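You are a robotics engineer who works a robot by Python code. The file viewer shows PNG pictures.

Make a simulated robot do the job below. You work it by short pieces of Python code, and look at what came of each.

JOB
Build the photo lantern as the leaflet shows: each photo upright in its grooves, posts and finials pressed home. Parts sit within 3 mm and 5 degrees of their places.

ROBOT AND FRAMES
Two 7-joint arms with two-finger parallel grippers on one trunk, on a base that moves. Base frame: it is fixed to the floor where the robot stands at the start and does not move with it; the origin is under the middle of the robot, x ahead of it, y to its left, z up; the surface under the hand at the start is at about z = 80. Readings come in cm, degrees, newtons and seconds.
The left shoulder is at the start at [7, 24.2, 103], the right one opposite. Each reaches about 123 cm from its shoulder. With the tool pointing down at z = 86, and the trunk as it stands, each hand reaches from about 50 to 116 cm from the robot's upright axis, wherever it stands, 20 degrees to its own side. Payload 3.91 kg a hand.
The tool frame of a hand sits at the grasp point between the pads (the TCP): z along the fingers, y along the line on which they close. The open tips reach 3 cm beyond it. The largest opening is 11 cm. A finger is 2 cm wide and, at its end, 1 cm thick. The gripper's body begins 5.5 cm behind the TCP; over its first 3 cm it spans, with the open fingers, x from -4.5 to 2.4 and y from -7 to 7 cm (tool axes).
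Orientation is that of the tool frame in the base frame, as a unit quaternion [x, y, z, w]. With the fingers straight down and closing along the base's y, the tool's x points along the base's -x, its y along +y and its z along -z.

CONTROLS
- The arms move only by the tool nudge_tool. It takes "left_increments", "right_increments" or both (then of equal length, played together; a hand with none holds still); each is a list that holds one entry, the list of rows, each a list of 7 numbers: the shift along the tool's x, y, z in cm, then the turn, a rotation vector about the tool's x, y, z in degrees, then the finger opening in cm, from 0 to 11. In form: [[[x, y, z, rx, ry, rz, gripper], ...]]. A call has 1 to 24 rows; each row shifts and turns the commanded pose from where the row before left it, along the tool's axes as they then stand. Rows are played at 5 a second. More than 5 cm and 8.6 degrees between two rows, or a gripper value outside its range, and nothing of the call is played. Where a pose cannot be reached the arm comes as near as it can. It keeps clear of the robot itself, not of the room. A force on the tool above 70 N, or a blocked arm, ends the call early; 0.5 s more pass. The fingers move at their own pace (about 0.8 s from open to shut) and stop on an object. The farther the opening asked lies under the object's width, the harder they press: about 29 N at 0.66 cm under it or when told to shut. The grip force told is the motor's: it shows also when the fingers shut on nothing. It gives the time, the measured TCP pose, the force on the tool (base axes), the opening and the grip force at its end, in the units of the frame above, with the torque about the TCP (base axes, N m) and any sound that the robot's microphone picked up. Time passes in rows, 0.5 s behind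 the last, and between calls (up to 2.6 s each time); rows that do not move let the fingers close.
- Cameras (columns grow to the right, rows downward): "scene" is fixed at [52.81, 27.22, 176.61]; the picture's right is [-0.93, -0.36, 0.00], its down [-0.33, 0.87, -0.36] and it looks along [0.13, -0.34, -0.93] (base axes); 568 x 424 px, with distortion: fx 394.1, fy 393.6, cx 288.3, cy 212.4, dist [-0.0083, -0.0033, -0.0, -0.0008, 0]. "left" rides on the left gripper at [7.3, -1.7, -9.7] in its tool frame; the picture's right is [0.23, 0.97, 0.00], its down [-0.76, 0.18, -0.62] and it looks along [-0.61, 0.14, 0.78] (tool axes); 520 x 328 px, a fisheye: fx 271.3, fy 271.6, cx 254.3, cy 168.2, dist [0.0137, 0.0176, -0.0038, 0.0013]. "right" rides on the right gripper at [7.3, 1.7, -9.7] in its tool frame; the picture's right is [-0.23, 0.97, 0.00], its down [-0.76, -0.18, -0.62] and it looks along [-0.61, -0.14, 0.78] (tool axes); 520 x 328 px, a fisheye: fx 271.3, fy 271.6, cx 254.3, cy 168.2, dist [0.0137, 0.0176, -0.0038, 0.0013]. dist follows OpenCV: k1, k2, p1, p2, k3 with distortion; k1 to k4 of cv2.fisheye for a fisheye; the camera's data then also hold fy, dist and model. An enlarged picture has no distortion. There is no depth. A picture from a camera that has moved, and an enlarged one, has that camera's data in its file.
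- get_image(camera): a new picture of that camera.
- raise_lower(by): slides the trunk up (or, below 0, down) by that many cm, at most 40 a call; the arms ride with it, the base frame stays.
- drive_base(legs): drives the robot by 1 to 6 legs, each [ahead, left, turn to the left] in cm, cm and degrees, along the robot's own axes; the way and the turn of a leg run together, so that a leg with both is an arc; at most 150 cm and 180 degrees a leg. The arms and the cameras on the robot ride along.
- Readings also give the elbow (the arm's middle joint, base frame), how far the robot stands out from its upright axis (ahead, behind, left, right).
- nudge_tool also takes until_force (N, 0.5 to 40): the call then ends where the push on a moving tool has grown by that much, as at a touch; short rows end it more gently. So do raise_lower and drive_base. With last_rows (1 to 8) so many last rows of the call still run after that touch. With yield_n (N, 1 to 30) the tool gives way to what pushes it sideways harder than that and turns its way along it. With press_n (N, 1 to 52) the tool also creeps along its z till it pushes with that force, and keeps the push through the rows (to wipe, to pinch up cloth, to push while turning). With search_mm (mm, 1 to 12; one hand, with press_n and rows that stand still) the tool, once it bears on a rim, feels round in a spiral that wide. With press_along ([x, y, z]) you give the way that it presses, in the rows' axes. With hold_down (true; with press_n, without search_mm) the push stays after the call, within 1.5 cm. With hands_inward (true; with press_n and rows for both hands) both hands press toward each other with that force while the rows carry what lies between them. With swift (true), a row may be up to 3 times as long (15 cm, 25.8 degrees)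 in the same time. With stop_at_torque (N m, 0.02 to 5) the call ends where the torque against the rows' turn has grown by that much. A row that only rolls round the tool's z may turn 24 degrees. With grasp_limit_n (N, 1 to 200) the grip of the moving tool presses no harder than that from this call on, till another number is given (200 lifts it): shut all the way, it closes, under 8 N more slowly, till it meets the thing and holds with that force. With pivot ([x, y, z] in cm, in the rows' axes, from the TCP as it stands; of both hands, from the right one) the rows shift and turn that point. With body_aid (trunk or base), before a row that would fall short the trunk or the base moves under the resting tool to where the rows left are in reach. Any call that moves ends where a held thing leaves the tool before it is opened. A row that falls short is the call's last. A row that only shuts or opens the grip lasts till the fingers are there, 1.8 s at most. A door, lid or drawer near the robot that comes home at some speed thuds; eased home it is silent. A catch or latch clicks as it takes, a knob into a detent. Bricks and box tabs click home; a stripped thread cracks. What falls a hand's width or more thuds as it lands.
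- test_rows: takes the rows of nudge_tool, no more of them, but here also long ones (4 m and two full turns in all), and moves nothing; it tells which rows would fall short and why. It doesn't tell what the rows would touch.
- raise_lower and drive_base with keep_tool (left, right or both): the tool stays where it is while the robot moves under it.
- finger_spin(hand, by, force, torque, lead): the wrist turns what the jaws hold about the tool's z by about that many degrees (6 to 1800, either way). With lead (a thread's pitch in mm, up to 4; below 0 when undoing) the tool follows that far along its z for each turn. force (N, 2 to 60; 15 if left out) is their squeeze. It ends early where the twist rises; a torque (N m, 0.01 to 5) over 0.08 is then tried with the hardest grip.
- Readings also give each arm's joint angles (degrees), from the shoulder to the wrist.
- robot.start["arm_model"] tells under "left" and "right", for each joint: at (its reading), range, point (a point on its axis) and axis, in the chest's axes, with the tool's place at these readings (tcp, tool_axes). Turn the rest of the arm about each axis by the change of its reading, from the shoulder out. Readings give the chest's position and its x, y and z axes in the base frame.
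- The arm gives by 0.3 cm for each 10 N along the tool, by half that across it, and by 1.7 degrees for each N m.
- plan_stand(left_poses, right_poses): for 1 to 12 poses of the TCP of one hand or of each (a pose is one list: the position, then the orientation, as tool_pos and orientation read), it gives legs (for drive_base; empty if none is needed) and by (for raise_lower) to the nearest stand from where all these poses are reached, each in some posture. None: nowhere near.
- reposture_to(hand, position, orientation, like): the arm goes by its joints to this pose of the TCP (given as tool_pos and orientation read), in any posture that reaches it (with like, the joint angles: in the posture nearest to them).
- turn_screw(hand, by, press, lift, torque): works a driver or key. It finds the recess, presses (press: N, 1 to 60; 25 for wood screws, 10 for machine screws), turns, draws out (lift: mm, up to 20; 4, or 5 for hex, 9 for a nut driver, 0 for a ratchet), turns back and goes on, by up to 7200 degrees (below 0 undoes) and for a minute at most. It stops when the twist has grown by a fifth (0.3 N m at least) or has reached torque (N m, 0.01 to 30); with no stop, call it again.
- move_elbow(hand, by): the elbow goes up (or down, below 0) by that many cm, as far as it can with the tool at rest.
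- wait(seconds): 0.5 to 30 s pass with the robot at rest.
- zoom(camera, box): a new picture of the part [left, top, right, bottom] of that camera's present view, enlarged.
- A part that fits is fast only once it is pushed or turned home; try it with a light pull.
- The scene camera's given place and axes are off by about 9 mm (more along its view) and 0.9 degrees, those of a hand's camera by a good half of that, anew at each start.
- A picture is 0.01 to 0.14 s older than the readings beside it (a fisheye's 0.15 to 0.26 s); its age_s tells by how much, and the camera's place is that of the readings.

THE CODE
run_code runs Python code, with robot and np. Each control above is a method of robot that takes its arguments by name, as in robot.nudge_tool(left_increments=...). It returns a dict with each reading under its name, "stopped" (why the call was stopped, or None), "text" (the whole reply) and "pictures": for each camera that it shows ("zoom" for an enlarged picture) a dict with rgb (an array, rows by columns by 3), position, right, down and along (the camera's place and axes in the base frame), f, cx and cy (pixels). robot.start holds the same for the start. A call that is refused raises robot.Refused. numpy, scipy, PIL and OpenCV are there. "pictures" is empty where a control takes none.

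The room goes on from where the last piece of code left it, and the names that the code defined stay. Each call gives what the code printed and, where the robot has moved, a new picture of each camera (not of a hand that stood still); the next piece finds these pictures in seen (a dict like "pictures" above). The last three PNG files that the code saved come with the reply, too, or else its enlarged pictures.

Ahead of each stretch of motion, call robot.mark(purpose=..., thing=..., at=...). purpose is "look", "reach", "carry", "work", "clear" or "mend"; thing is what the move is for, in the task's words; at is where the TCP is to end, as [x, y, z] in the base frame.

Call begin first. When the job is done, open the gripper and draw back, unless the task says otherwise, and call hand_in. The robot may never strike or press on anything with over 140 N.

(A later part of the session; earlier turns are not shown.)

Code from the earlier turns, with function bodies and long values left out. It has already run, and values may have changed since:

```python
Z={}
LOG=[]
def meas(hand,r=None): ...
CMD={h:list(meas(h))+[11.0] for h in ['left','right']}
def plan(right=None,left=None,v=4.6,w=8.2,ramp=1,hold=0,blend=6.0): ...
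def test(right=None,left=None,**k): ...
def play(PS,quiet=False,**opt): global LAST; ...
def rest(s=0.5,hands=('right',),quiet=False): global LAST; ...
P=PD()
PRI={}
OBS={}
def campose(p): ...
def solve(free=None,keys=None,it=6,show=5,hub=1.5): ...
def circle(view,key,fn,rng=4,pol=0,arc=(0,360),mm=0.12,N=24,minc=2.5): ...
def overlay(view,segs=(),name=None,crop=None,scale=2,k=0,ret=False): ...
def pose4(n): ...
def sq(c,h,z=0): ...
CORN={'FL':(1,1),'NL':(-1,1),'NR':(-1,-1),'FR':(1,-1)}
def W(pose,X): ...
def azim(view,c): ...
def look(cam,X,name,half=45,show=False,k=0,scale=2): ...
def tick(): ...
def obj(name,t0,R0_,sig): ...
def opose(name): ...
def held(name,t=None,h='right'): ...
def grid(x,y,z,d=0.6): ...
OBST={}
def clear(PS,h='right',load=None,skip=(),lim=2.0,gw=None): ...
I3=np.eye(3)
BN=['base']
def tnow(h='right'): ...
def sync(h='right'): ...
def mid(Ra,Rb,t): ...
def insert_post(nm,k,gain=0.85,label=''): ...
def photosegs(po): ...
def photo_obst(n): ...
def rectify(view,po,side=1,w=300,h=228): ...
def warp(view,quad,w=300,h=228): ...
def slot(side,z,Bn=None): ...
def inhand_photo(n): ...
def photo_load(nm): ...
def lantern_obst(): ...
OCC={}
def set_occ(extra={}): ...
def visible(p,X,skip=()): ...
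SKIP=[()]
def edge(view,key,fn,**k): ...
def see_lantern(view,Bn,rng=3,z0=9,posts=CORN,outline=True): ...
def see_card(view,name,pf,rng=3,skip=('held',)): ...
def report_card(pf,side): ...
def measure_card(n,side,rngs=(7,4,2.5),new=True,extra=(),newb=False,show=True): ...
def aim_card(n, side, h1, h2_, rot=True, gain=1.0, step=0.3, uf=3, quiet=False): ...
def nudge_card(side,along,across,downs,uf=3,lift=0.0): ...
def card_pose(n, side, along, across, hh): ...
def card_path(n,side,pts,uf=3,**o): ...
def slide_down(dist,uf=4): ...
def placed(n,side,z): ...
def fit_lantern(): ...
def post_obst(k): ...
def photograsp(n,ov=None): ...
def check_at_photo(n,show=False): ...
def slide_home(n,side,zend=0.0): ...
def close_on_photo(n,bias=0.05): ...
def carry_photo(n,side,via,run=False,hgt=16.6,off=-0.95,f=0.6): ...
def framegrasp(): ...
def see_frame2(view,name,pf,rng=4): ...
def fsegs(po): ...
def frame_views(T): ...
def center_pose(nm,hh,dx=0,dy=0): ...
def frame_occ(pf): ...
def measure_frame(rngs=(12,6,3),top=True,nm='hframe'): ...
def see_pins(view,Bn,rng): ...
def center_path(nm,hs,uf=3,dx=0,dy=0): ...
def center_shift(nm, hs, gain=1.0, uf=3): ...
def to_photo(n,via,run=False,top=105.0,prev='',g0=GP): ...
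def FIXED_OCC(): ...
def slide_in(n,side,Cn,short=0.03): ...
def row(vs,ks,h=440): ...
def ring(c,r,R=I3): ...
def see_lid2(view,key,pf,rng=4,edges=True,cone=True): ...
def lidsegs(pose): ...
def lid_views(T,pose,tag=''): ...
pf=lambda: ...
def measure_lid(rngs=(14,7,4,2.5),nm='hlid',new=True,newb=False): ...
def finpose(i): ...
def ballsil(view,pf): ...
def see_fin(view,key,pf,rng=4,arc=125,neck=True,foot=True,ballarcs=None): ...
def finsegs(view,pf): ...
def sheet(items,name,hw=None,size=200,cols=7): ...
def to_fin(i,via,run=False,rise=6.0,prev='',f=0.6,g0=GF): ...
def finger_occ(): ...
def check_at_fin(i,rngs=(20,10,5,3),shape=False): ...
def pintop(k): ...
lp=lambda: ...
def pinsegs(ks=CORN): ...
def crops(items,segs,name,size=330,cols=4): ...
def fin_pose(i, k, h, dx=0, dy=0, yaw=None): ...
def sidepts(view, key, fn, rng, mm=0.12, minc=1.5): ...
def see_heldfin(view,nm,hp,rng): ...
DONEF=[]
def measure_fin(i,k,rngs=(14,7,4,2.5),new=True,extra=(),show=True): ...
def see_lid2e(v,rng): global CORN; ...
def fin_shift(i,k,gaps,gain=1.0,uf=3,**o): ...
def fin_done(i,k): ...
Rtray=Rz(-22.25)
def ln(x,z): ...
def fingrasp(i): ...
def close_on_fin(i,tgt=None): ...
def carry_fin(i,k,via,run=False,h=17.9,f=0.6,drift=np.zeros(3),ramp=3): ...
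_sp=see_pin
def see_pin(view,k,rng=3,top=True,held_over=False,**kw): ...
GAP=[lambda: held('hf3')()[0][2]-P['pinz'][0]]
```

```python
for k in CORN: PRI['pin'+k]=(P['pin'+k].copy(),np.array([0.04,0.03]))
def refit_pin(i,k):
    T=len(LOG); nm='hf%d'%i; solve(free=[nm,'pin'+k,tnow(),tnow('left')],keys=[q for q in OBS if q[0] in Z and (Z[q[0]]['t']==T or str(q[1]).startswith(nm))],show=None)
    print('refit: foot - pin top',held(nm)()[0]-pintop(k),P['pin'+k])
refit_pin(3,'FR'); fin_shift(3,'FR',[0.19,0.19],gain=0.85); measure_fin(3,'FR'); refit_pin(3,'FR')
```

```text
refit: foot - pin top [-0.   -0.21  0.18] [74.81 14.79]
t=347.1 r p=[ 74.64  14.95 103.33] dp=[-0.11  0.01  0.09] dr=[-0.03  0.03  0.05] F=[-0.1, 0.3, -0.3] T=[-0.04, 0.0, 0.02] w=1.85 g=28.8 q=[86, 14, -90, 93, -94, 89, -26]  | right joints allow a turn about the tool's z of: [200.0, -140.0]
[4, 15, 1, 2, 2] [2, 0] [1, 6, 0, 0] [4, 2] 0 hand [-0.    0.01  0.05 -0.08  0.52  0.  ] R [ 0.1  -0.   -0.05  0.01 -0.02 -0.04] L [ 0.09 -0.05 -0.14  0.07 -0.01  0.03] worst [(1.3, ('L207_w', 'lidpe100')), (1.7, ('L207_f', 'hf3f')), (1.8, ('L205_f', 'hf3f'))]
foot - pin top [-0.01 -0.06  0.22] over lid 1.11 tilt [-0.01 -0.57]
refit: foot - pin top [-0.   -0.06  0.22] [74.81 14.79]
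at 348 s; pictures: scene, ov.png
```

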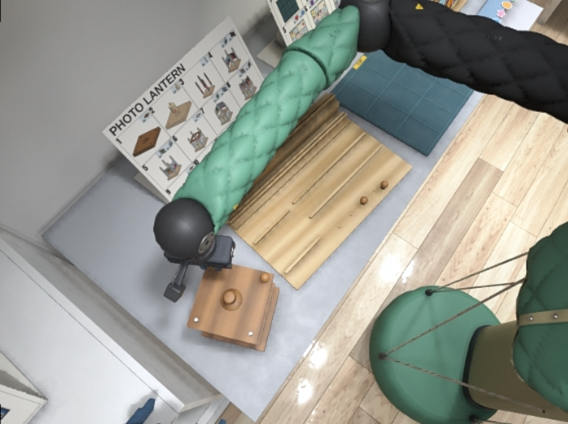

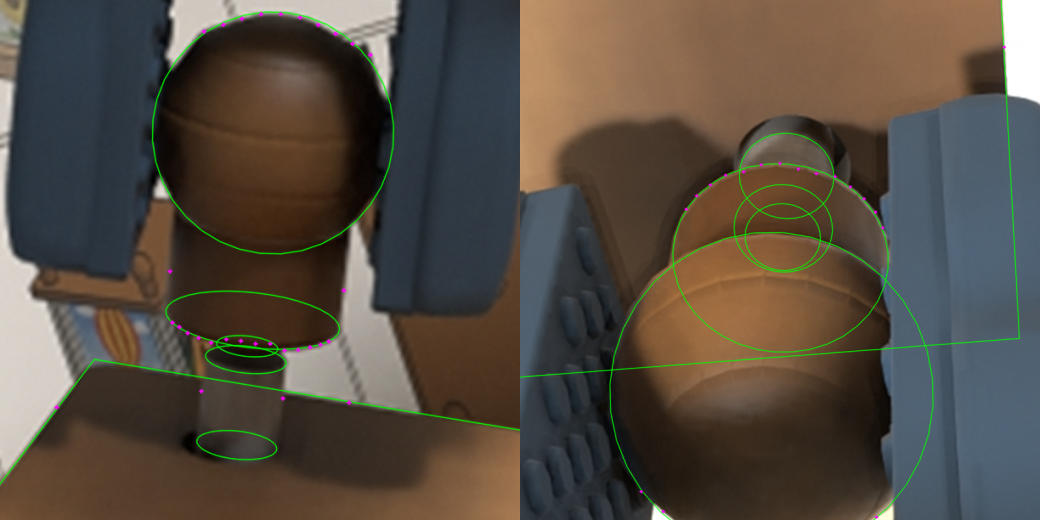

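```python
def press_fin(i,k,gain=0.9):
    robot.mark(purpose='work',thing='finial',at=fin_pose(i,k,16.4)[0].tolist()); g0=GAP[0]()
    r=fin_shift(i,k,[g for g in [0.45,0.3,0.18,0.07,-0.04,-0.16,-0.3,-0.45,-0.6,-0.75,-0.9,-1.05,-1.2,-1.35,-1.5] if g<g0+0.02],gain=gain,uf=8)
    tick(); look('left',pintop(k)+[0,0,.3],'a',27.5,True,k=2,scale=1); print(held('hf%d'%i)()[0]-pintop(k))
press_fin(3,'FR')
```

```text
t=350.8 r p=[ 74.72  14.9  102.27] dp=[-0.03 -0.07  0.72] dr=[0.15 0.05 0.21] F=[-1.2, 1.6, 2.5] T=[0.03, 0.05, 0.03] w=1.85 g=29.4 q=[85, 14, -91, 92, -95, 88, -26] 
STOPPED: stopped in row 13 (right hand): the force on the tool changed by as much as was asked; the commanded pose now lies on the row's line, as far along as the tool got | right joints allow a turn about the tool's z of: [200.0, -140.0] / heard: snap / stopped in row 13 (right hand): the force on the tool changed by as much as was asked; the commanded pose now lies on the row's line, as far along as the tool got
[-0.03 -0.1  -0.78]
at 351 s; pictures: scene, right, a.png
```

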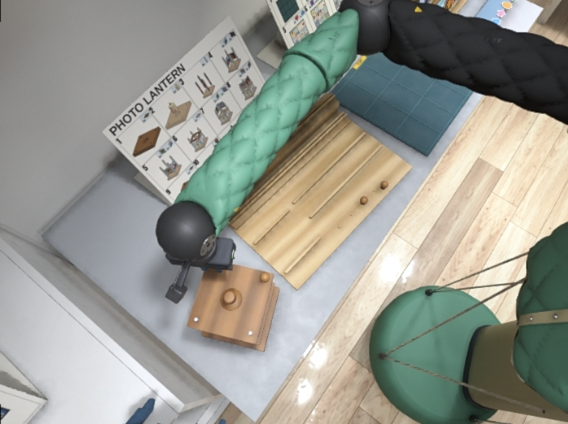

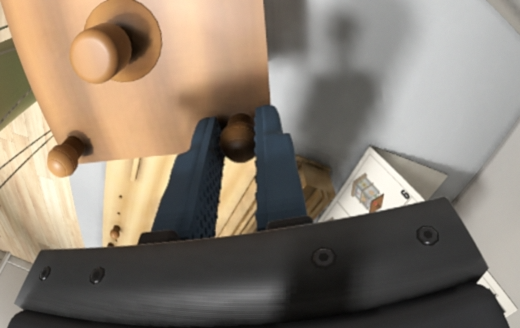

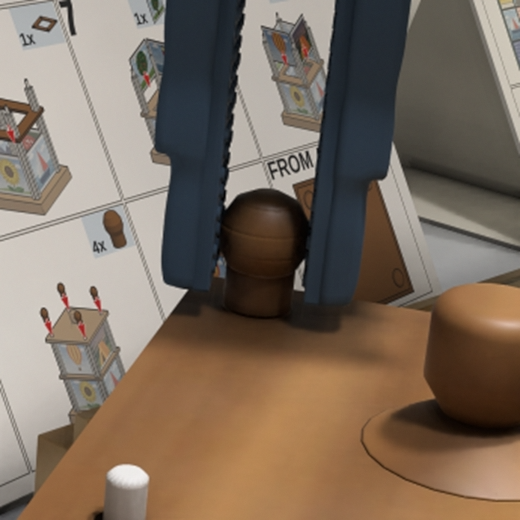

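```python
fin_done(3,'FR')
to_fin(1,[63,-3,104],rise=6)
to_fin(1,[63,-3,104],True,rise=6,prev='finial'); check_at_fin(1)
```

```text
19 rows; near: [(('finger', 'tray'), (0.55, 18)), (('finger', 'lid'), (0.61, 0)), (('finger', 'fin_FR'), (0.61, 0)), (('finger', 'fin1'), (0.63, 18)), (('finger', 'in_tent'), (1.26, 0)), (('finger', 'table'), (1.4, 18)), (('finger', 'pinFR'), (1.46, 0))]
14 rows: every row is in reach
t=355.6 r p=[ 49.92 -18.21  84.61] dp=[-0.19  0.14  0.16] dr=[-0.09 -0.07 -0.36] F=[0.3, -0.3, 0.2] T=[0.0, 0.0, 0.01] w=3.77 g=0.0 q=[70, 54, -101, 132, -118, 78, 12]  | right joints allow a turn about the tool's z of: [170.0, -200.0]
2 finial in tool [-0.09  0.11  3.84] tool corr [ 0.1  -0.04  0.06  0.   -0.01  0.  ] worst 0.5183139118355081 [1.] [1.64] [0.74]
at 356 s; pictures: scene, right, ov.png
```

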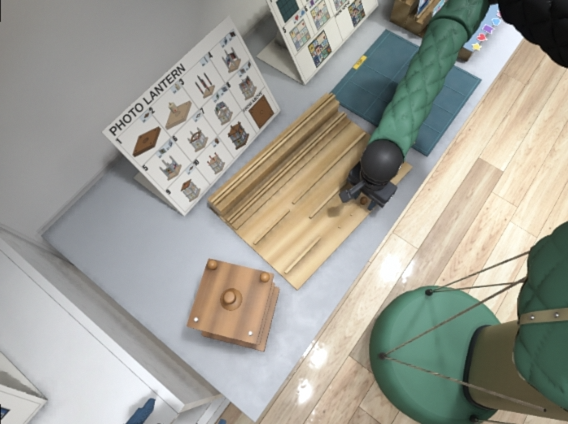

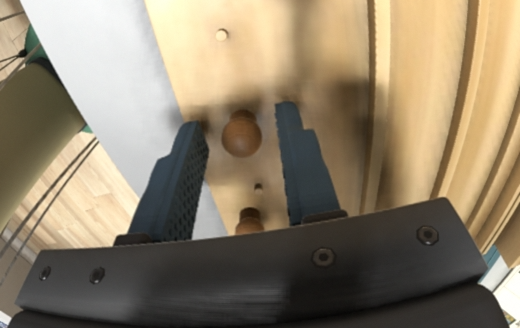

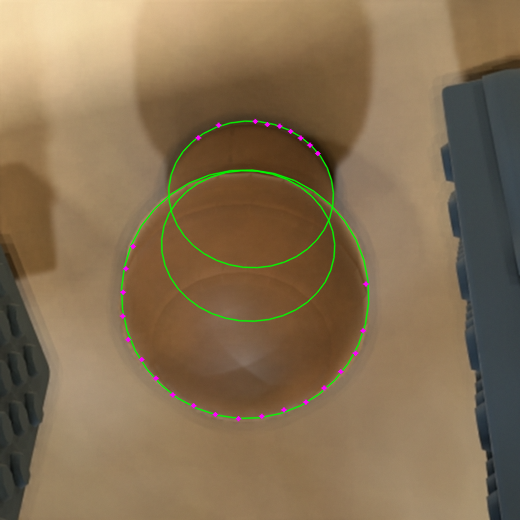

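```python
def fit_top():
    T=len(LOG); tb,Rb=pose4(BN[-1]); free=[k for k in CORN if k not in DONEF]
    ls=['L%d_%s'%(T,k) for k in free]+['L%d_w'%T]; ss=['S%d_top'%T,'S%d_top2'%T]
    for k,v in zip(free,ls): look('left',pintop(k),v,27.5)
    look('left',tb+[0,0,12],ls[-1],70); look('scene',tb+[0,0,16.4],ss[0],66); look('scene',tb+[0,5,16.4],ss[1],47)
    old={k:P['pin'+k].copy() for k in free}; l0=P['lidp'].copy()
    for k in free: PRI['pin'+k]=(P['pin'+k].copy(),np.array([0.15,0.15]))
    for rng in (6,3,2):
        oc={'held':(*lp(),[-7,-7,-.62],[7,7,0]),'knob':(*lp(),[-1.3,-1.3,0],[1.3,1.3,3.1])}
        for kk in DONEF: oc['f'+kk]=(np.r_[P['pin'+kk],P['lidp'][2]],I3,[-1,-1,0],[1,1,2.7])
        set_occ(oc); c=[see_lid2e(v,rng) for v in ls+ss]; c2=[[_sp(v,k,rng) for k in free] for v in ls+ss]
        res=solve(free=['lidp',tnow('left')]+['pin'+k for k in free],keys=[k for k in OBS if k[0] in ls+ss],show=None)
    for k in free: PRI['pin'+k]=(P['pin'+k].copy(),np.array([0.04,0.03]))
    print(c,c2,'lid',P['lidp'],P['lidp']-l0,{k:(P['pin'+k].round(2),(P['pin'+k]-old[k]).round(2)) for k in free},P[tnow('left')],max(abs(x).max() for x in res.values()))
close_on_fin(1,[0,0,3.68]); fit_top(); carry_fin(1,'FL',[62,3,107.5])
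```

```text
t=357.2 r p=[ 50.1  -18.31  84.31] dp=[-0.01  0.03 -0.2 ] dr=[-0.07  0.11 -0.16] F=[0.3, 0.4, -0.1] T=[0.01, -0.02, 0.0] w=1.85 g=28.9 q=[70, 54, -101, 132, -118, 78, 12]  | right joints allow a turn about the tool's z of: [170.0, -200.0]
2 in hand [-0.01  0.01  3.51] [ 0.01  0.01  0.03  0.15 -1.02  0.  ] 0.6037071956704906
[8, 6, 15, 12, 7] [[3, 0], [0, 3], [3, 3], [1, 1], [1, 1]] lid [68.79 19.47 98.55  7.75] [ 0.04 -0.05 -0.01  0.22] {'FL': (array([73.37, 25.51]), array([ 0.02, -0.04])), 'NL': (array([62.61, 24.06]), array([ 0.03, -0.04]))} [ 0.05 -0.08 -0.15  0.07 -0.01  0.14] 2.572543535709728
19 rows; near: [(('load', 'pinFL'), (0.6, 18)), (('finger', 'pinFL'), (1.23, 16)), (('load', 'lid'), (1.5, 18)), (('finger', 'lid'), (1.94, 16))]
15 rows: every row is in reach
at 357 s; pictures: scene, right, ov.png
```

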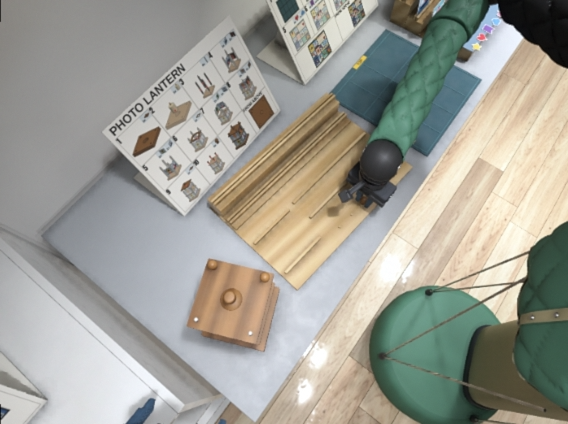

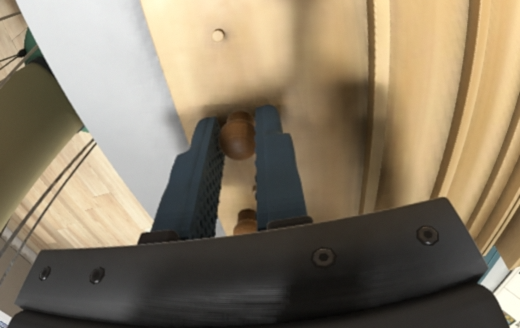

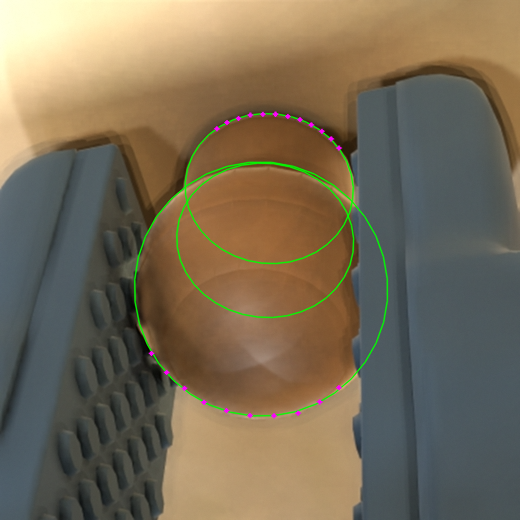

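```python
GAP[0]=lambda: held('hf1')()[0][2]-P['pinz'][0]
carry_fin(1,'FL',[62,3,107.5],True,ramp=4); measure_fin(1,'FL'); refit_pin(1,'FL')
```

```text
t=362.1 r p=[ 73.33  25.37 103.75] dp=[-0.03 -0.1   0.14] dr=[-0.05 -0.13 -0.02] F=[-0.1, -0.5, -0.6] T=[0.03, -0.02, 0.0] w=1.85 g=29.4 q=[86, 4, -90, 85, -94, 88, -27]  | right joints allow a turn about the tool's z of: [200.0, -140.0]
[6, 13, 1, 1, 5] [3, 0] [0, 3, 0, 1] [4, 2] 0 hand [ 0.02 -0.    0.02  0.33 -0.9   0.  ] R [-0.12  0.18 -0.1   0.11 -0.15 -0.01] L [ 0.08 -0.04 -0.12  0.06  0.03  0.09] worst [(1.2, ('R216_b', 'lidpe001')), (1.4, ('L216_f', 'hf1f')), (2.8, ('L216_f', 'PFLs-1'))]
foot - pin top [-0.14  0.1   0.7 ] over lid 1.60 tilt [-0.07 -0.13]
refit: foot - pin top [-0.17  0.1   0.7 ] [73.4  25.52]
at 363 s; pictures: scene, right, ov.png
```

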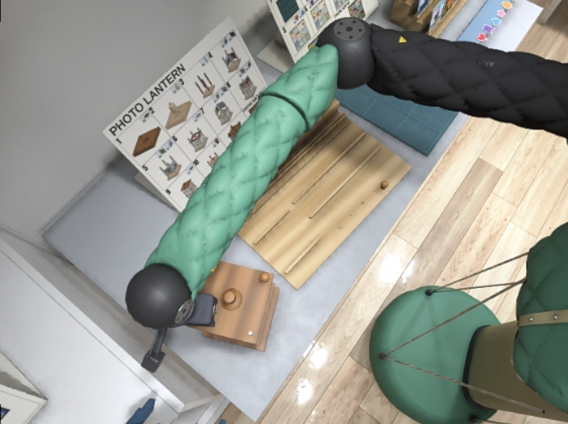

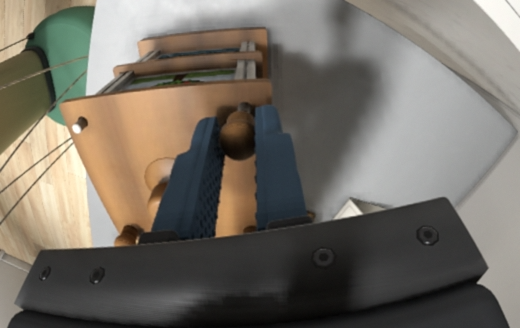

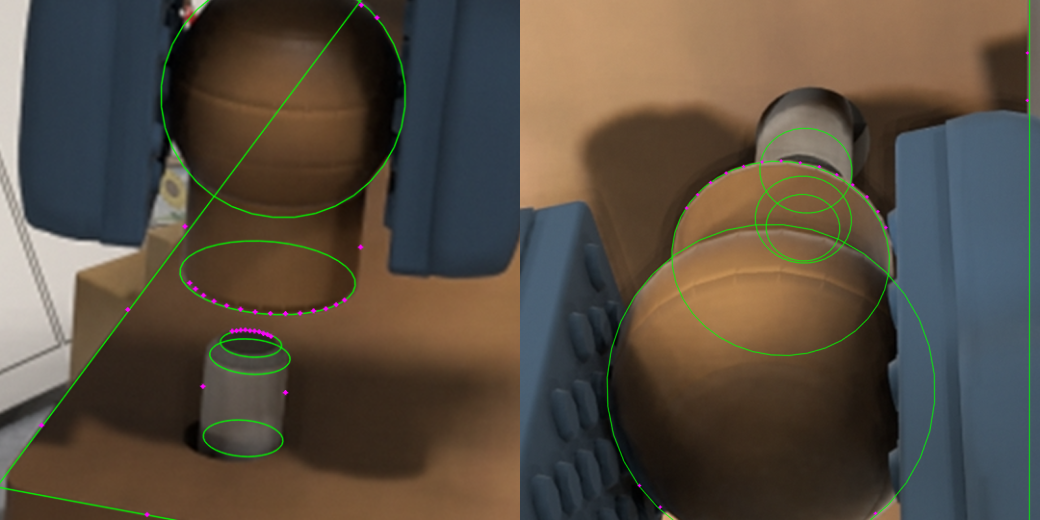

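```python
def refine_right(i,k,rngs=(30,12,5,3)):
    T=len(LOG); nm='hf%d'%i; hp=held(nm); vl,vr,vr2,vr3='L%d_f'%T,'R%d_f'%T,'R%d_a'%T,'R%d_b'%T
    for q in [q for q in OBS if q[0] in (vr,vr2,vr3) and q[1].startswith('lidpe') and q[1].endswith('1')]: OBS.pop(q)
    P[tnow()][:]=0
    for rng in rngs:
        X=pintop(k); a=azim(vr,X)
        n=circle(vr,'hole',lambda:(W(lp(),np.r_[np.array(CORN[k])*P['S'][0],0]),P['lr'][0],I3),rng,pol=1,arc=(a-55,a+62),N=14,mm=0.15)
        if rng<6:
            for v in (vr,vr2,vr3):
                C=(campose(Z[v])[0]-lp()[0])@lp()[1]
                for ii,(ax,s) in enumerate([(1,1),(0,-1),(1,-1),(0,1)]):
                    for j,(a_,b_) in enumerate([(0.05,0.35),(0.35,0.65),(0.65,0.95)]):
                        def fn(ii=ii,a_=a_,b_=b_):
                            q=W(lp(),sq((0,0),P['lW'][0],0)); return q[ii]*(1-a_)+q[ii+1]*a_,q[ii]*(1-b_)+q[ii+1]*b_
                        SKIP[0]=('held',)
                        if ((np.array(fn())-campose(Z[v])[0])@campose(Z[v])[1][:,2]>2).all(): n+=edge(v,'lidpe%d%d0'%(ii,j),fn,rng=rng,trim=0.02,mm=0.2,minfrac=0.5)
                        SKIP[0]=()
            see_heldfin(vl,nm,hp,rng); see_heldfin(vr,nm,hp,rng)
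        res=solve(free=[nm,'pin'+k,tnow(),tnow('left')],keys=[q for q in OBS if q[0] in Z and (Z[q[0]]['t']==T or str(q[1]).startswith(nm))],show=None)
    t,R=hp(); print(n,'hand',P[nm],'R',P[tnow()],'L',P[tnow('left')],'worst',sorted([(round(float(abs(v).max()),1),kk) for kk,v in res.items()])[-3:])
    print('foot - pin top',t-pintop(k),'over lid %.2f'%(t[2]-P['lidp'][2]),'tilt',np.degrees(R[:2,2]),'pin in lid',lp()[1].T@(pintop(k)-lp()[0]))
    crops([(vl,X+[0,0,.8],2.2),(vr,hp()[0],2.0),(vr3,X,9)],lambda v:pinsegs([k])+[ring(pintop(k),0.26)]+finsegs(v,hp)[:2]+lidsegs(lp())[:6],'ov',size=500,cols=3)
refine_right(1,'FL')
```

```text
8 hand [-0.02  0.01  0.09 -0.09 -0.26  0.  ] R [-0.06 -0.02 -0.13 -0.    0.02  0.02] L [ 0.07 -0.05 -0.12  0.07 -0.    0.09] worst [(0.9, ('L216_f', 'PFLs-1')), (0.9, ('R216_f', 'hf1f')), (20.6, ('R216_b', 'PNLs1'))]
foot - pin top [-0.1  -0.13  0.6 ] over lid 1.50 tilt [-0.1  -0.75] pin in lid [5.37 5.37 0.9 ]
at 363 s; pictures: ov.png
```

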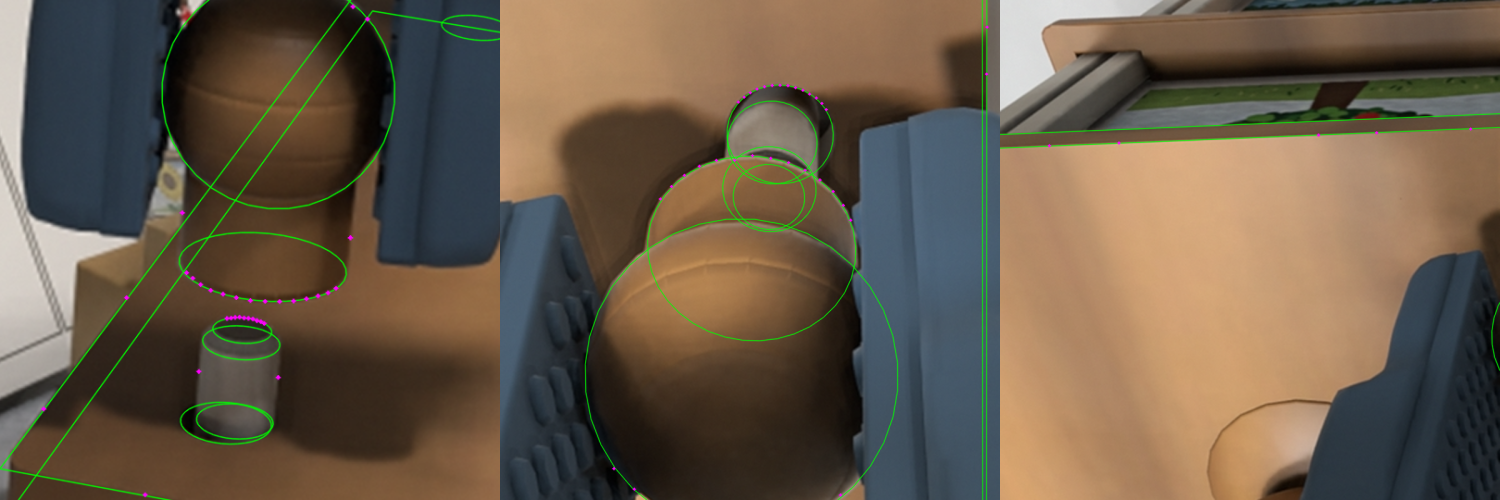

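```python
OBS.pop(('R216_b','PNLs1'),None)
def measure_fin2(i,k):
    measure_fin(i,k,show=False); T=len(LOG)
    for q in [q for q in OBS if q[0] in ('R%d_a'%T,'R%d_b'%T) and q[1][0]=='P']: OBS.pop(q)
    refine_right(i,k)
fin_shift(1,'FL',[0.42,0.28,0.28],gain=0.85); measure_fin2(1,'FL')
```

```text
t=363.8 r p=[ 73.29  25.59 103.35] dp=[-0.06  0.12  0.04] dr=[ 0.   -0.02 -0.02] F=[0.3, -0.2, -0.1] T=[0.03, 0.03, 0.04] w=1.85 g=29.6 q=[86, 4, -90, 85, -94, 88, -27]  | right joints allow a turn about the tool's z of: [200.0, -140.0]
[6, 13, 1, 0, 5] [2, 0] [0, 3, 0, 1] [4, 2] 0 hand [-0.01  0.    0.08  0.02 -0.31  0.  ] R [-0.04  0.19 -0.01  0.14 -0.22  0.1 ] L [ 0.09 -0.04 -0.12  0.06  0.08  0.09] worst [(1.7, ('L218_f', 'PFLs-1')), (2.1, ('L218_f', 'hf1f')), (2.1, ('L218_f', 'hf1n-1'))]
foot - pin top [-0.12  0.29  0.35] over lid 1.25 tilt [-0.25 -0.81]
7 hand [-0.01  0.    0.09  0.02 -0.13  0.  ] R [ 0.04 -0.03 -0.05 -0.02  0.04  0.04] L [ 0.07 -0.05 -0.11  0.08  0.02  0.1 ] worst [(1.0, ('L218_f', 'PFLs-1')), (1.0, ('L218_f', 'hf1n-1')), (1.4, ('R218_f', 'hole'))]
foot - pin top [-0.05  0.06  0.29] over lid 1.19 tilt [ 0.06 -0.81] pin in lid [5.37 5.37 0.9 ]
at 364 s; pictures: scene, right, ov.png
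```

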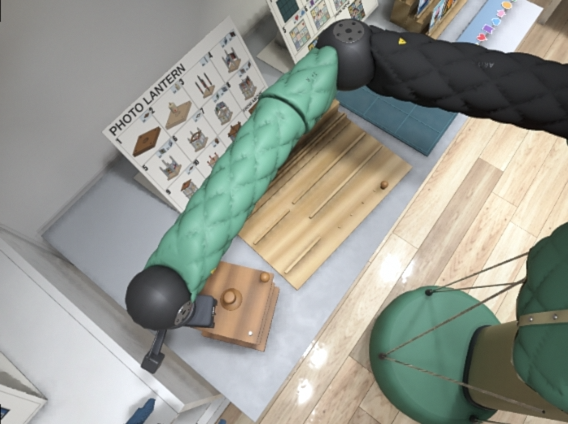

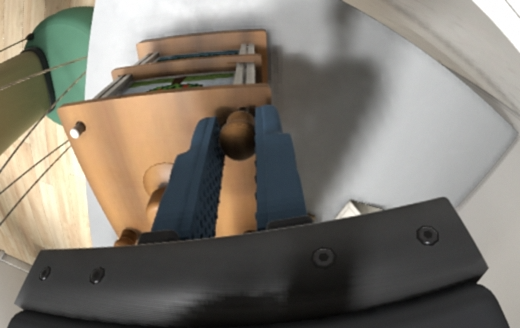

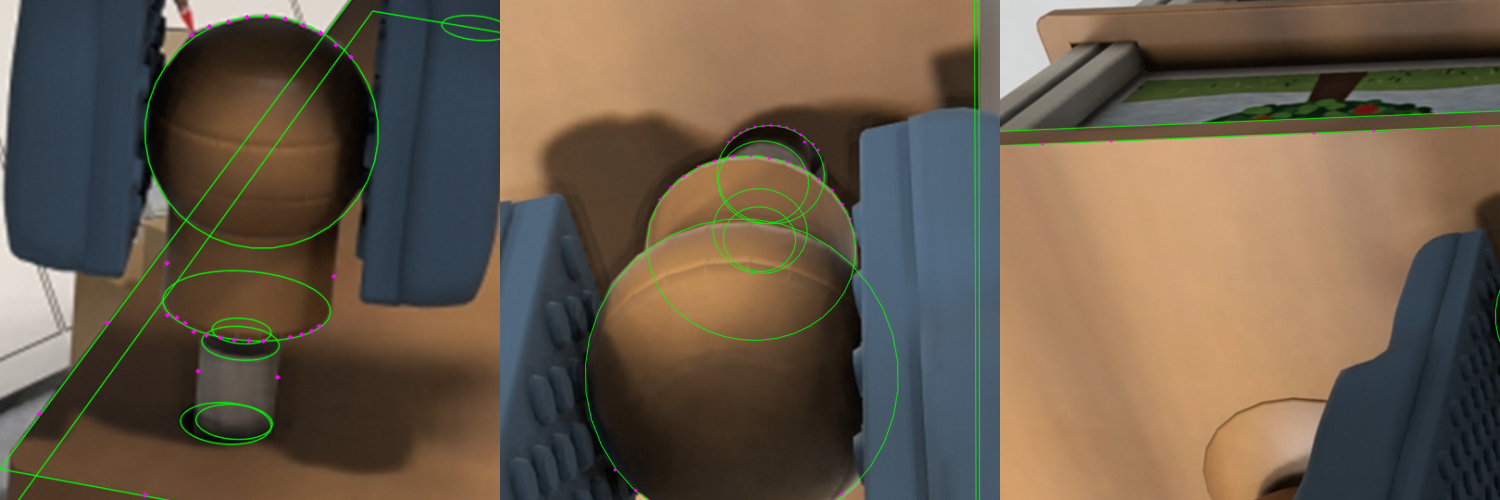

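```python
press_fin(1,'FL',gain=0.9)
```

```text
t=367.6 r p=[ 73.34  25.48 102.16] dp=[-0.03 -0.02  0.63] dr=[-0.07  0.03 -0.04] F=[0.7, 2.2, -0.6] T=[0.02, -0.04, 0.05] w=1.89 g=29.2 q=[85, 4, -91, 85, -95, 87, -27] 
STOPPED: stopped in row 13 (right hand): the force on the tool changed by as much as was asked; the commanded pose now lies on the row's line, as far along as the tool got | right joints allow a turn about the tool's z of: [200.0, -140.0] / heard: snap / stopped in row 13 (right hand): the force on the tool changed by as much as was asked; the commanded pose now lies on the row's line, as far along as the tool got
[-0.06 -0.01 -0.87]
at 368 s; pictures: scene, right, a.png
```

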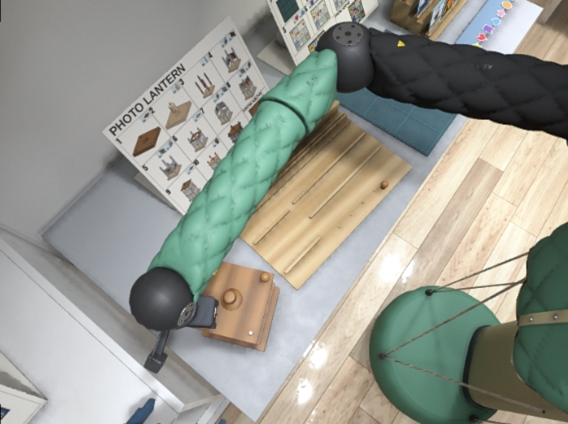

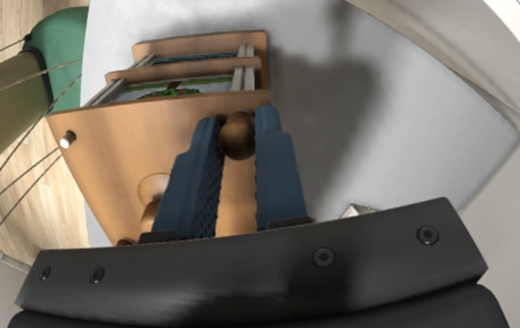

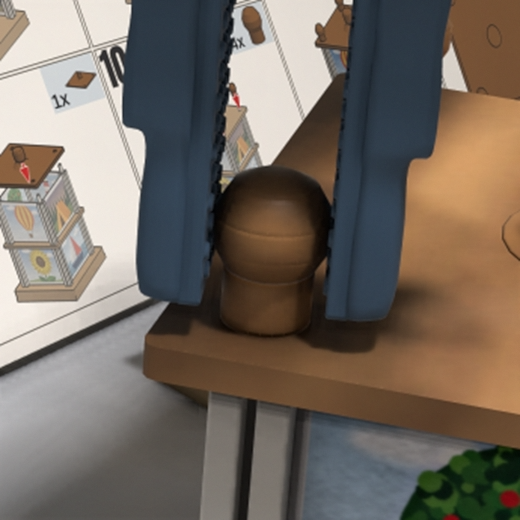

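```python
fin_done(1,'FL')
to_fin(0,[60,-2,106.5],rise=6.5)
```

```text
22 rows; near: [(('finger', 'lid'), (0.49, 0)), (('finger', 'tray'), (0.55, 21)), (('finger', 'fin_FL'), (0.59, 2)), (('finger', 'fin0'), (0.63, 21)), (('finger', 'in_tree'), (1.15, 0)), (('finger', 'peg0'), (1.4, 19)), (('finger', 'table'), (1.4, 21)), (('finger', 'pinFL'), (1.47, 1)), (('finger', 'postFL'), (1.52, 0))]
17 rows: every row is in reach
at 368 s; pictures: scene
```

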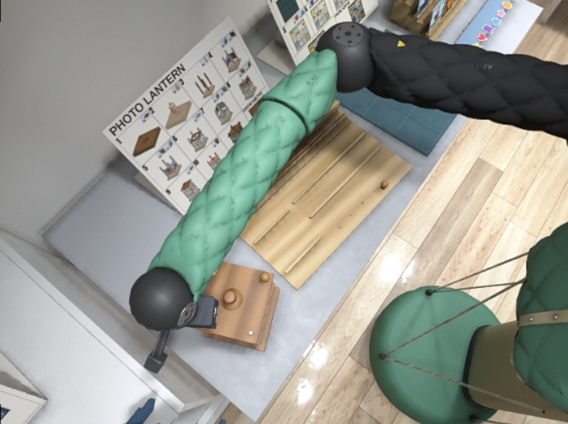

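```python
to_fin(0,[60,-2,106.5],True,rise=6.5,prev='finial'); check_at_fin(0)
```

```text
t=374.0 r p=[ 46.55 -24.68  84.32] dp=[ 0.17  0.03 -0.13] dr=[0.19 0.13 0.37] F=[0.1, 0.3, -0.2] T=[-0.01, -0.01, -0.02] w=3.78 g=0.1 q=[68, 63, -102, 136, -121, 75, 7]  | right joints allow a turn about the tool's z of: [170.0, -190.0]
2 finial in tool [-0.12 -0.09  3.54] tool corr [-0.05 -0.    0.04 -0.    0.   -0.  ] worst 0.5848469400098338 [1.] [1.64] [0.74]
at 375 s; pictures: scene, right, ov.png
```

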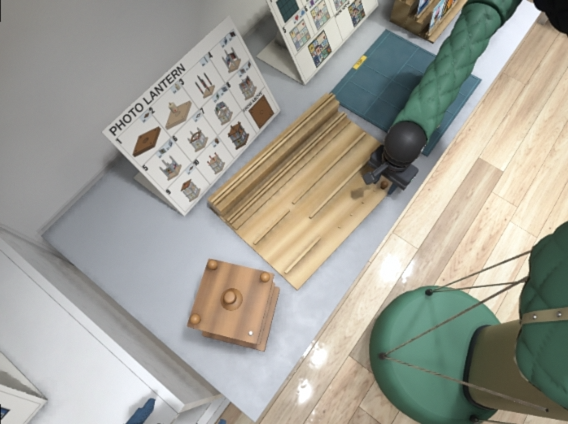

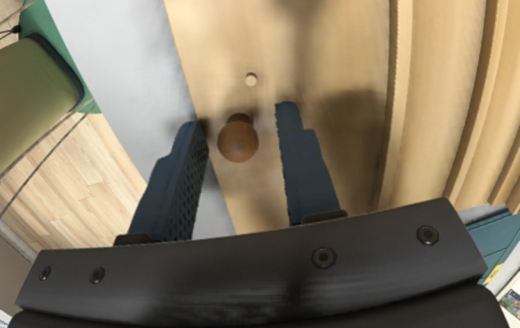

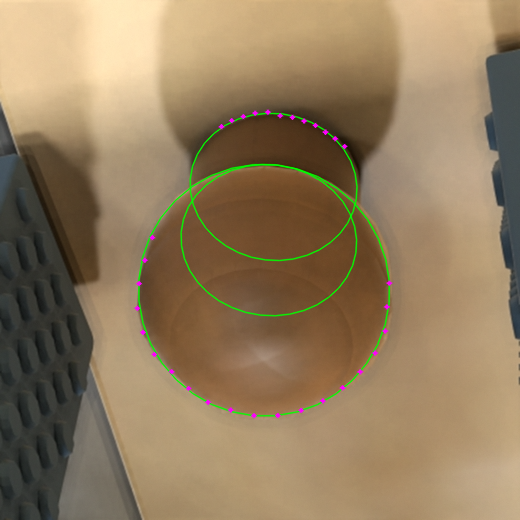

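```python
close_on_fin(0); fit_top(); carry_fin(0,'NL',[56,2,106],ramp=4)
```

```text
t=375.1 r p=[ 46.6  -24.69  84.34] dp=[ 0.09 -0.05 -0.03] dr=[ 0.   -0.   -0.41] F=[0.0, 0.9, 0.0] T=[0.01, 0.0, 0.0] w=1.88 g=29.0 q=[68, 63, -102, 136, -120, 76, 8]  | right joints allow a turn about the tool's z of: [170.0, -190.0]
2 in hand [-0.12  0.01  3.51] [-0.01  0.01 -0.02 -0.6   0.52  0.  ] 0.86444037525568
[6, 14, 12, 7] [[3], [3], [1], [1]] lid [68.74 19.44 98.56  7.89] [-0.05 -0.03  0.01  0.14] {'NL': (array([62.55, 24.02]), array([-0.05, -0.04]))} [ 0.07 -0.06 -0.12  0.09 -0.04  0.09] 2.503789731854279
20 rows; near: [(('load', 'pinNL'), (0.6, 19)), (('finger', 'peg0'), (1.11, 0)), (('finger', 'pinNL'), (1.21, 17)), (('load', 'peg0'), (1.47, 0)), (('load', 'lid'), (1.5, 19)), (('finger', 'lid'), (1.93, 19))]
15 rows: every row is in reach
at 375 s; pictures: scene, right, ov.png
```

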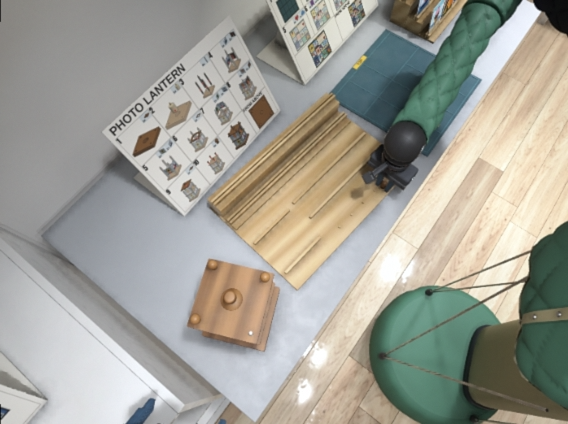

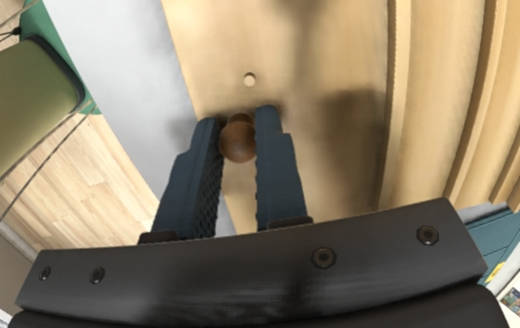

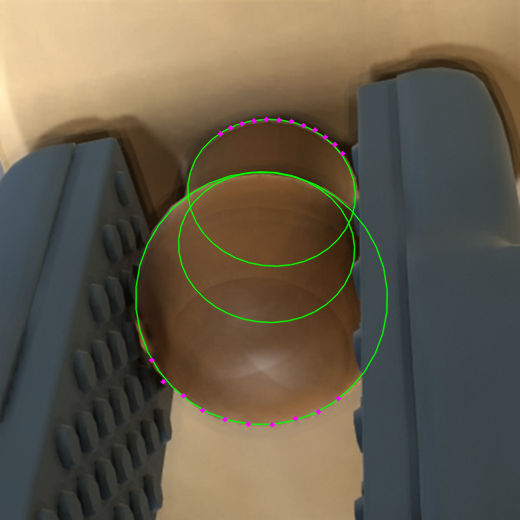

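```python
GAP[0]=lambda: held('hf0')()[0][2]-P['pinz'][0]
carry_fin(0,'NL',[56,2,106],True,ramp=4); measure_fin2(0,'NL')
```

```text
t=379.8 r p=[ 62.14  24.11 103.59] dp=[-0.45 -0.06 -0.02] dr=[-0.01 -0.05 -0.03] F=[0.3, -0.7, 1.0] T=[0.0, 0.02, 0.0] w=1.85 g=28.7 q=[85, 6, -90, 100, -95, 90, 3]  | right joints allow a turn about the tool's z of: [170.0, -170.0]
[5, 12, 1, 3, 1] [3, 2] [0, 0, 0, 0] [4, 2] 0 hand [ 0.02  0.02 -0.09 -0.44  0.36  0.  ] R [ 0.15 -0.02 -0.09 -0.01 -0.03 -0.01] L [ 0.08 -0.02 -0.1   0.09 -0.05  0.06] worst [(0.8, ('R227_f', 'lidpe100')), (1.0, ('L227_f', 'PNLs-1')), (1.8, ('R227_f', 'PNLs-1'))]
foot - pin top [-0.27 -0.04  0.6 ] over lid 1.49 tilt [0.07 0.18]
6 hand [ 0.01  0.02 -0.05 -0.56  0.63  0.  ] R [ 0.17 -0.03 -0.07 -0.02  0.01  0.07] L [ 0.1  -0.03 -0.1   0.08 -0.02  0.05] worst [(0.9, ('L227_w', 'lidpe200')), (1.0, ('R227_f', 'hf0f')), (1.1, ('R227_f', 'PNLs-1'))]
foot - pin top [-0.28 -0.06  0.59] over lid 1.48 tilt [-0.   -0.09] pin in lid [-5.48  5.37  0.89]
at 381 s; pictures: scene, right, ov.png
```

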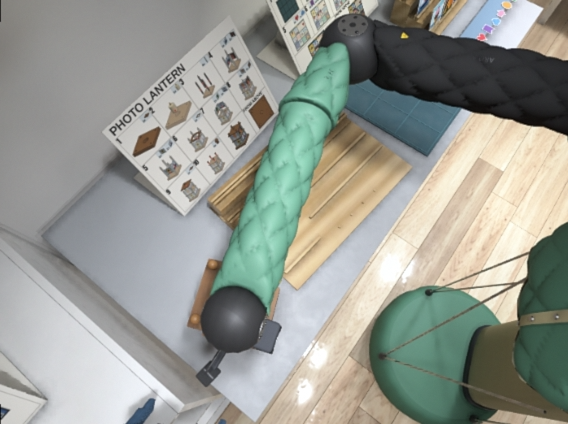

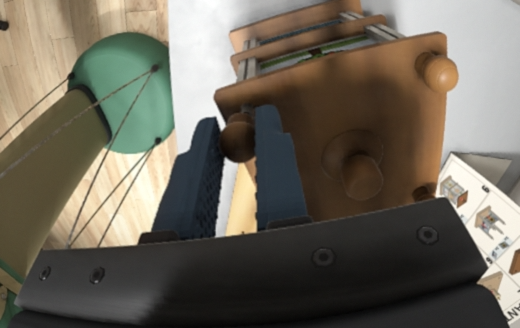

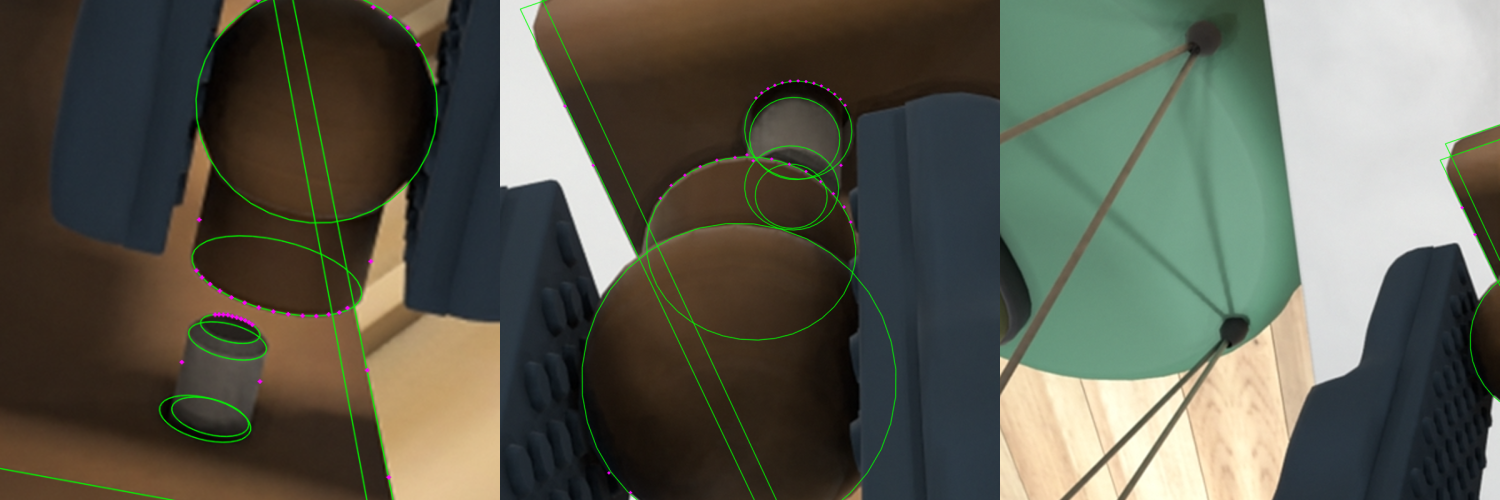

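```python
fin_shift(0,'NL',[0.42,0.28,0.28],gain=0.85); measure_fin2(0,'NL')
```

```text
t=381.6 r p=[ 62.45  24.13 103.22] dp=[-0.11 -0.01  0.01] dr=[ 0.02 -0.01 -0.15] F=[0.5, 0.5, 0.1] T=[-0.02, -0.01, 0.06] w=1.85 g=28.8 q=[85, 6, -90, 100, -95, 90, 2]  | right joints allow a turn about the tool's z of: [170.0, -170.0]
[5, 12, 0, 3, 0] [2, 0] [0, 0, 0, 0] [4, 2] 0 hand [ 0.01  0.02 -0.05 -0.57  0.82  0.  ] R [0.1  0.05 0.01 0.   0.01 0.04] L [ 0.11 -0.04 -0.11  0.08 -0.02  0.05] worst [(0.7, ('L229_f', 'hf0f')), (0.9, ('R225_fin', 'hf0b0')), (1.1, ('R227_f', 'hf0f'))]
foot - pin top [-0.07  0.03  0.32] over lid 1.21 tilt [-0.01 -0.3 ]
5 hand [ 0.01  0.02 -0.05 -0.6   0.81  0.  ] R [ 0.09  0.05  0.01 -0.01  0.02  0.07] L [ 0.1  -0.04 -0.1   0.08 -0.03  0.06] worst [(0.9, ('R225_fin', 'hf0b0')), (0.9, ('R229_f', 'hf0f')), (1.0, ('R227_f', 'hf0f'))]
foot - pin top [-0.06  0.01  0.32] over lid 1.21 tilt [-0.03 -0.27] pin in lid [-5.48  5.38  0.89]
at 382 s; pictures: scene, ov.png
```

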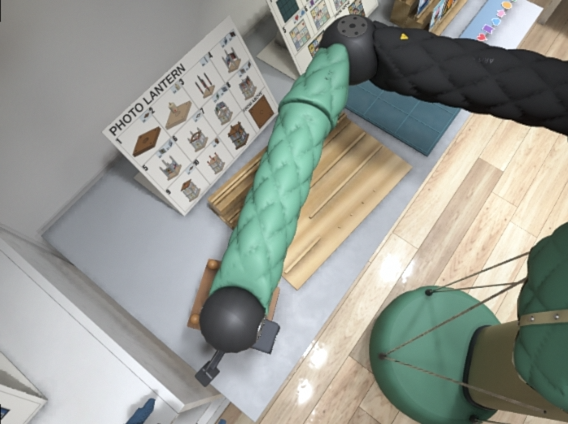

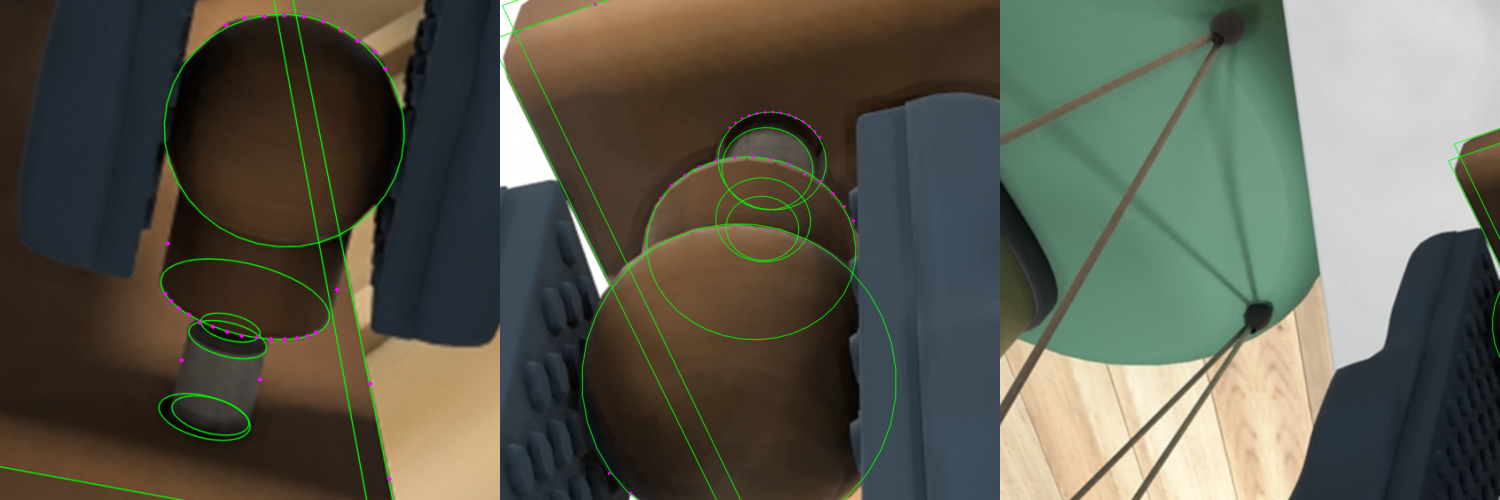

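```python
press_fin(0,'NL',gain=0.9)
```

```text
t=384.4 r p=[ 62.6   24.27 102.89] dp=[0.01 0.11 1.45] dr=[ 0.01 -0.02 -0.07] F=[-0.2, -0.5, 0.8] T=[-0.01, -0.02, 0.03] w=1.85 g=29.3 q=[84, 6, -90, 99, -95, 90, 2] 
STOPPED: stopped in row 9 (right hand): the force on the tool changed by as much as was asked; the commanded pose now lies on the row's line, as far along as the tool got | right joints allow a turn about the tool's z of: [180.0, -170.0] / stopped in row 9 (right hand): the force on the tool changed by as much as was asked; the commanded pose now lies on the row's line, as far along as the tool got
[ 0.02  0.12 -0.06]
at 385 s; pictures: scene, right, a.png
```

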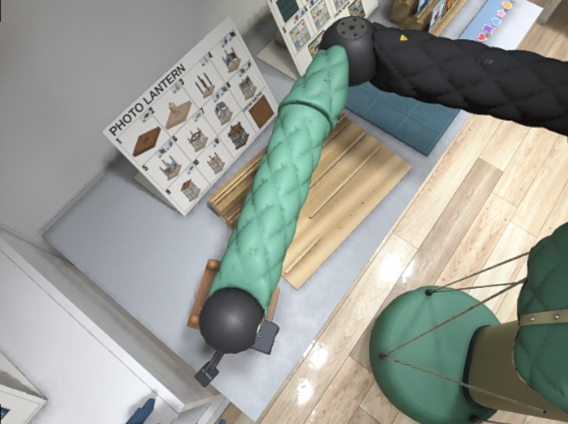

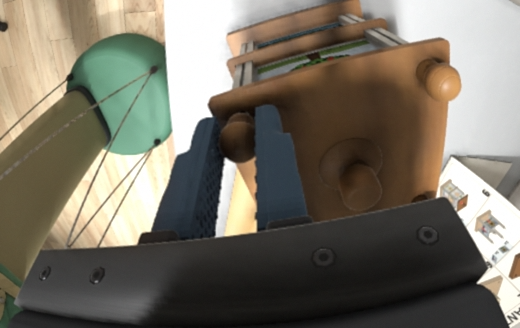

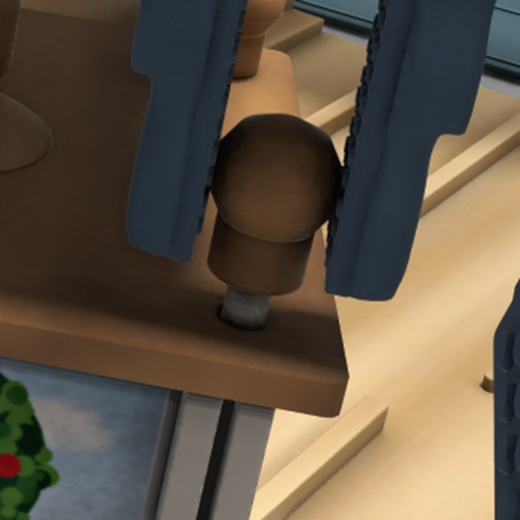

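```python
T=len(LOG)
# keep only this moment's view of the finial in the hand, in case it shifted
old=P['hf0'].copy()
for q in [q for q in OBS if str(q[1]).startswith('hf0')]: OBS.pop(q)
PRI['hf0']=(old.copy(),np.array([.1,.03,.06,1.0,3.0,1e-6]))
measure_fin(0,'NL',show=False,new=False); refine_right(0,'NL',rngs=(20,10,5,3)); print(P['hf0']-old)
```

```text
[6, 13, 1, 3, 0] [1, 1] [0, 0, 0, 0] [4, 2] 0 hand [-0.01  0.02 -0.05 -0.69  0.33  0.  ] R [-0.   -0.03 -0.01 -0.02  0.07  0.21] L [ 0.01 -0.07 -0.1   0.08  0.04  0.3 ] worst [(1.0, ('L231_w', 'lidpe120')), (1.0, ('R231_f', 'lidpe021')), (1.2, ('R231_a', 'lidpe001'))]
foot - pin top [ 0.01  0.06 -0.06] over lid 0.83 tilt [-0.08  0.21]
3 hand [ 0.01  0.01 -0.11 -0.5  -0.3   0.  ] R [ 0.02  0.07 -0.01  0.04 -0.11 -0.19] L [ 0.04 -0.07 -0.11  0.07  0.07  0.24] worst [(1.3, ('L231_w', 'lidpe320')), (1.7, ('R231_f', 'hole')), (2.7, ('R231_a', 'lidpe010'))]
foot - pin top [ 0.02  0.18 -0.  ] over lid 0.89 tilt [-0.08  0.8 ] pin in lid [-5.47  5.39  0.89]
[ 0.   -0.01 -0.06  0.1  -1.11  0.  ]
at 385 s; pictures: ov.png
```

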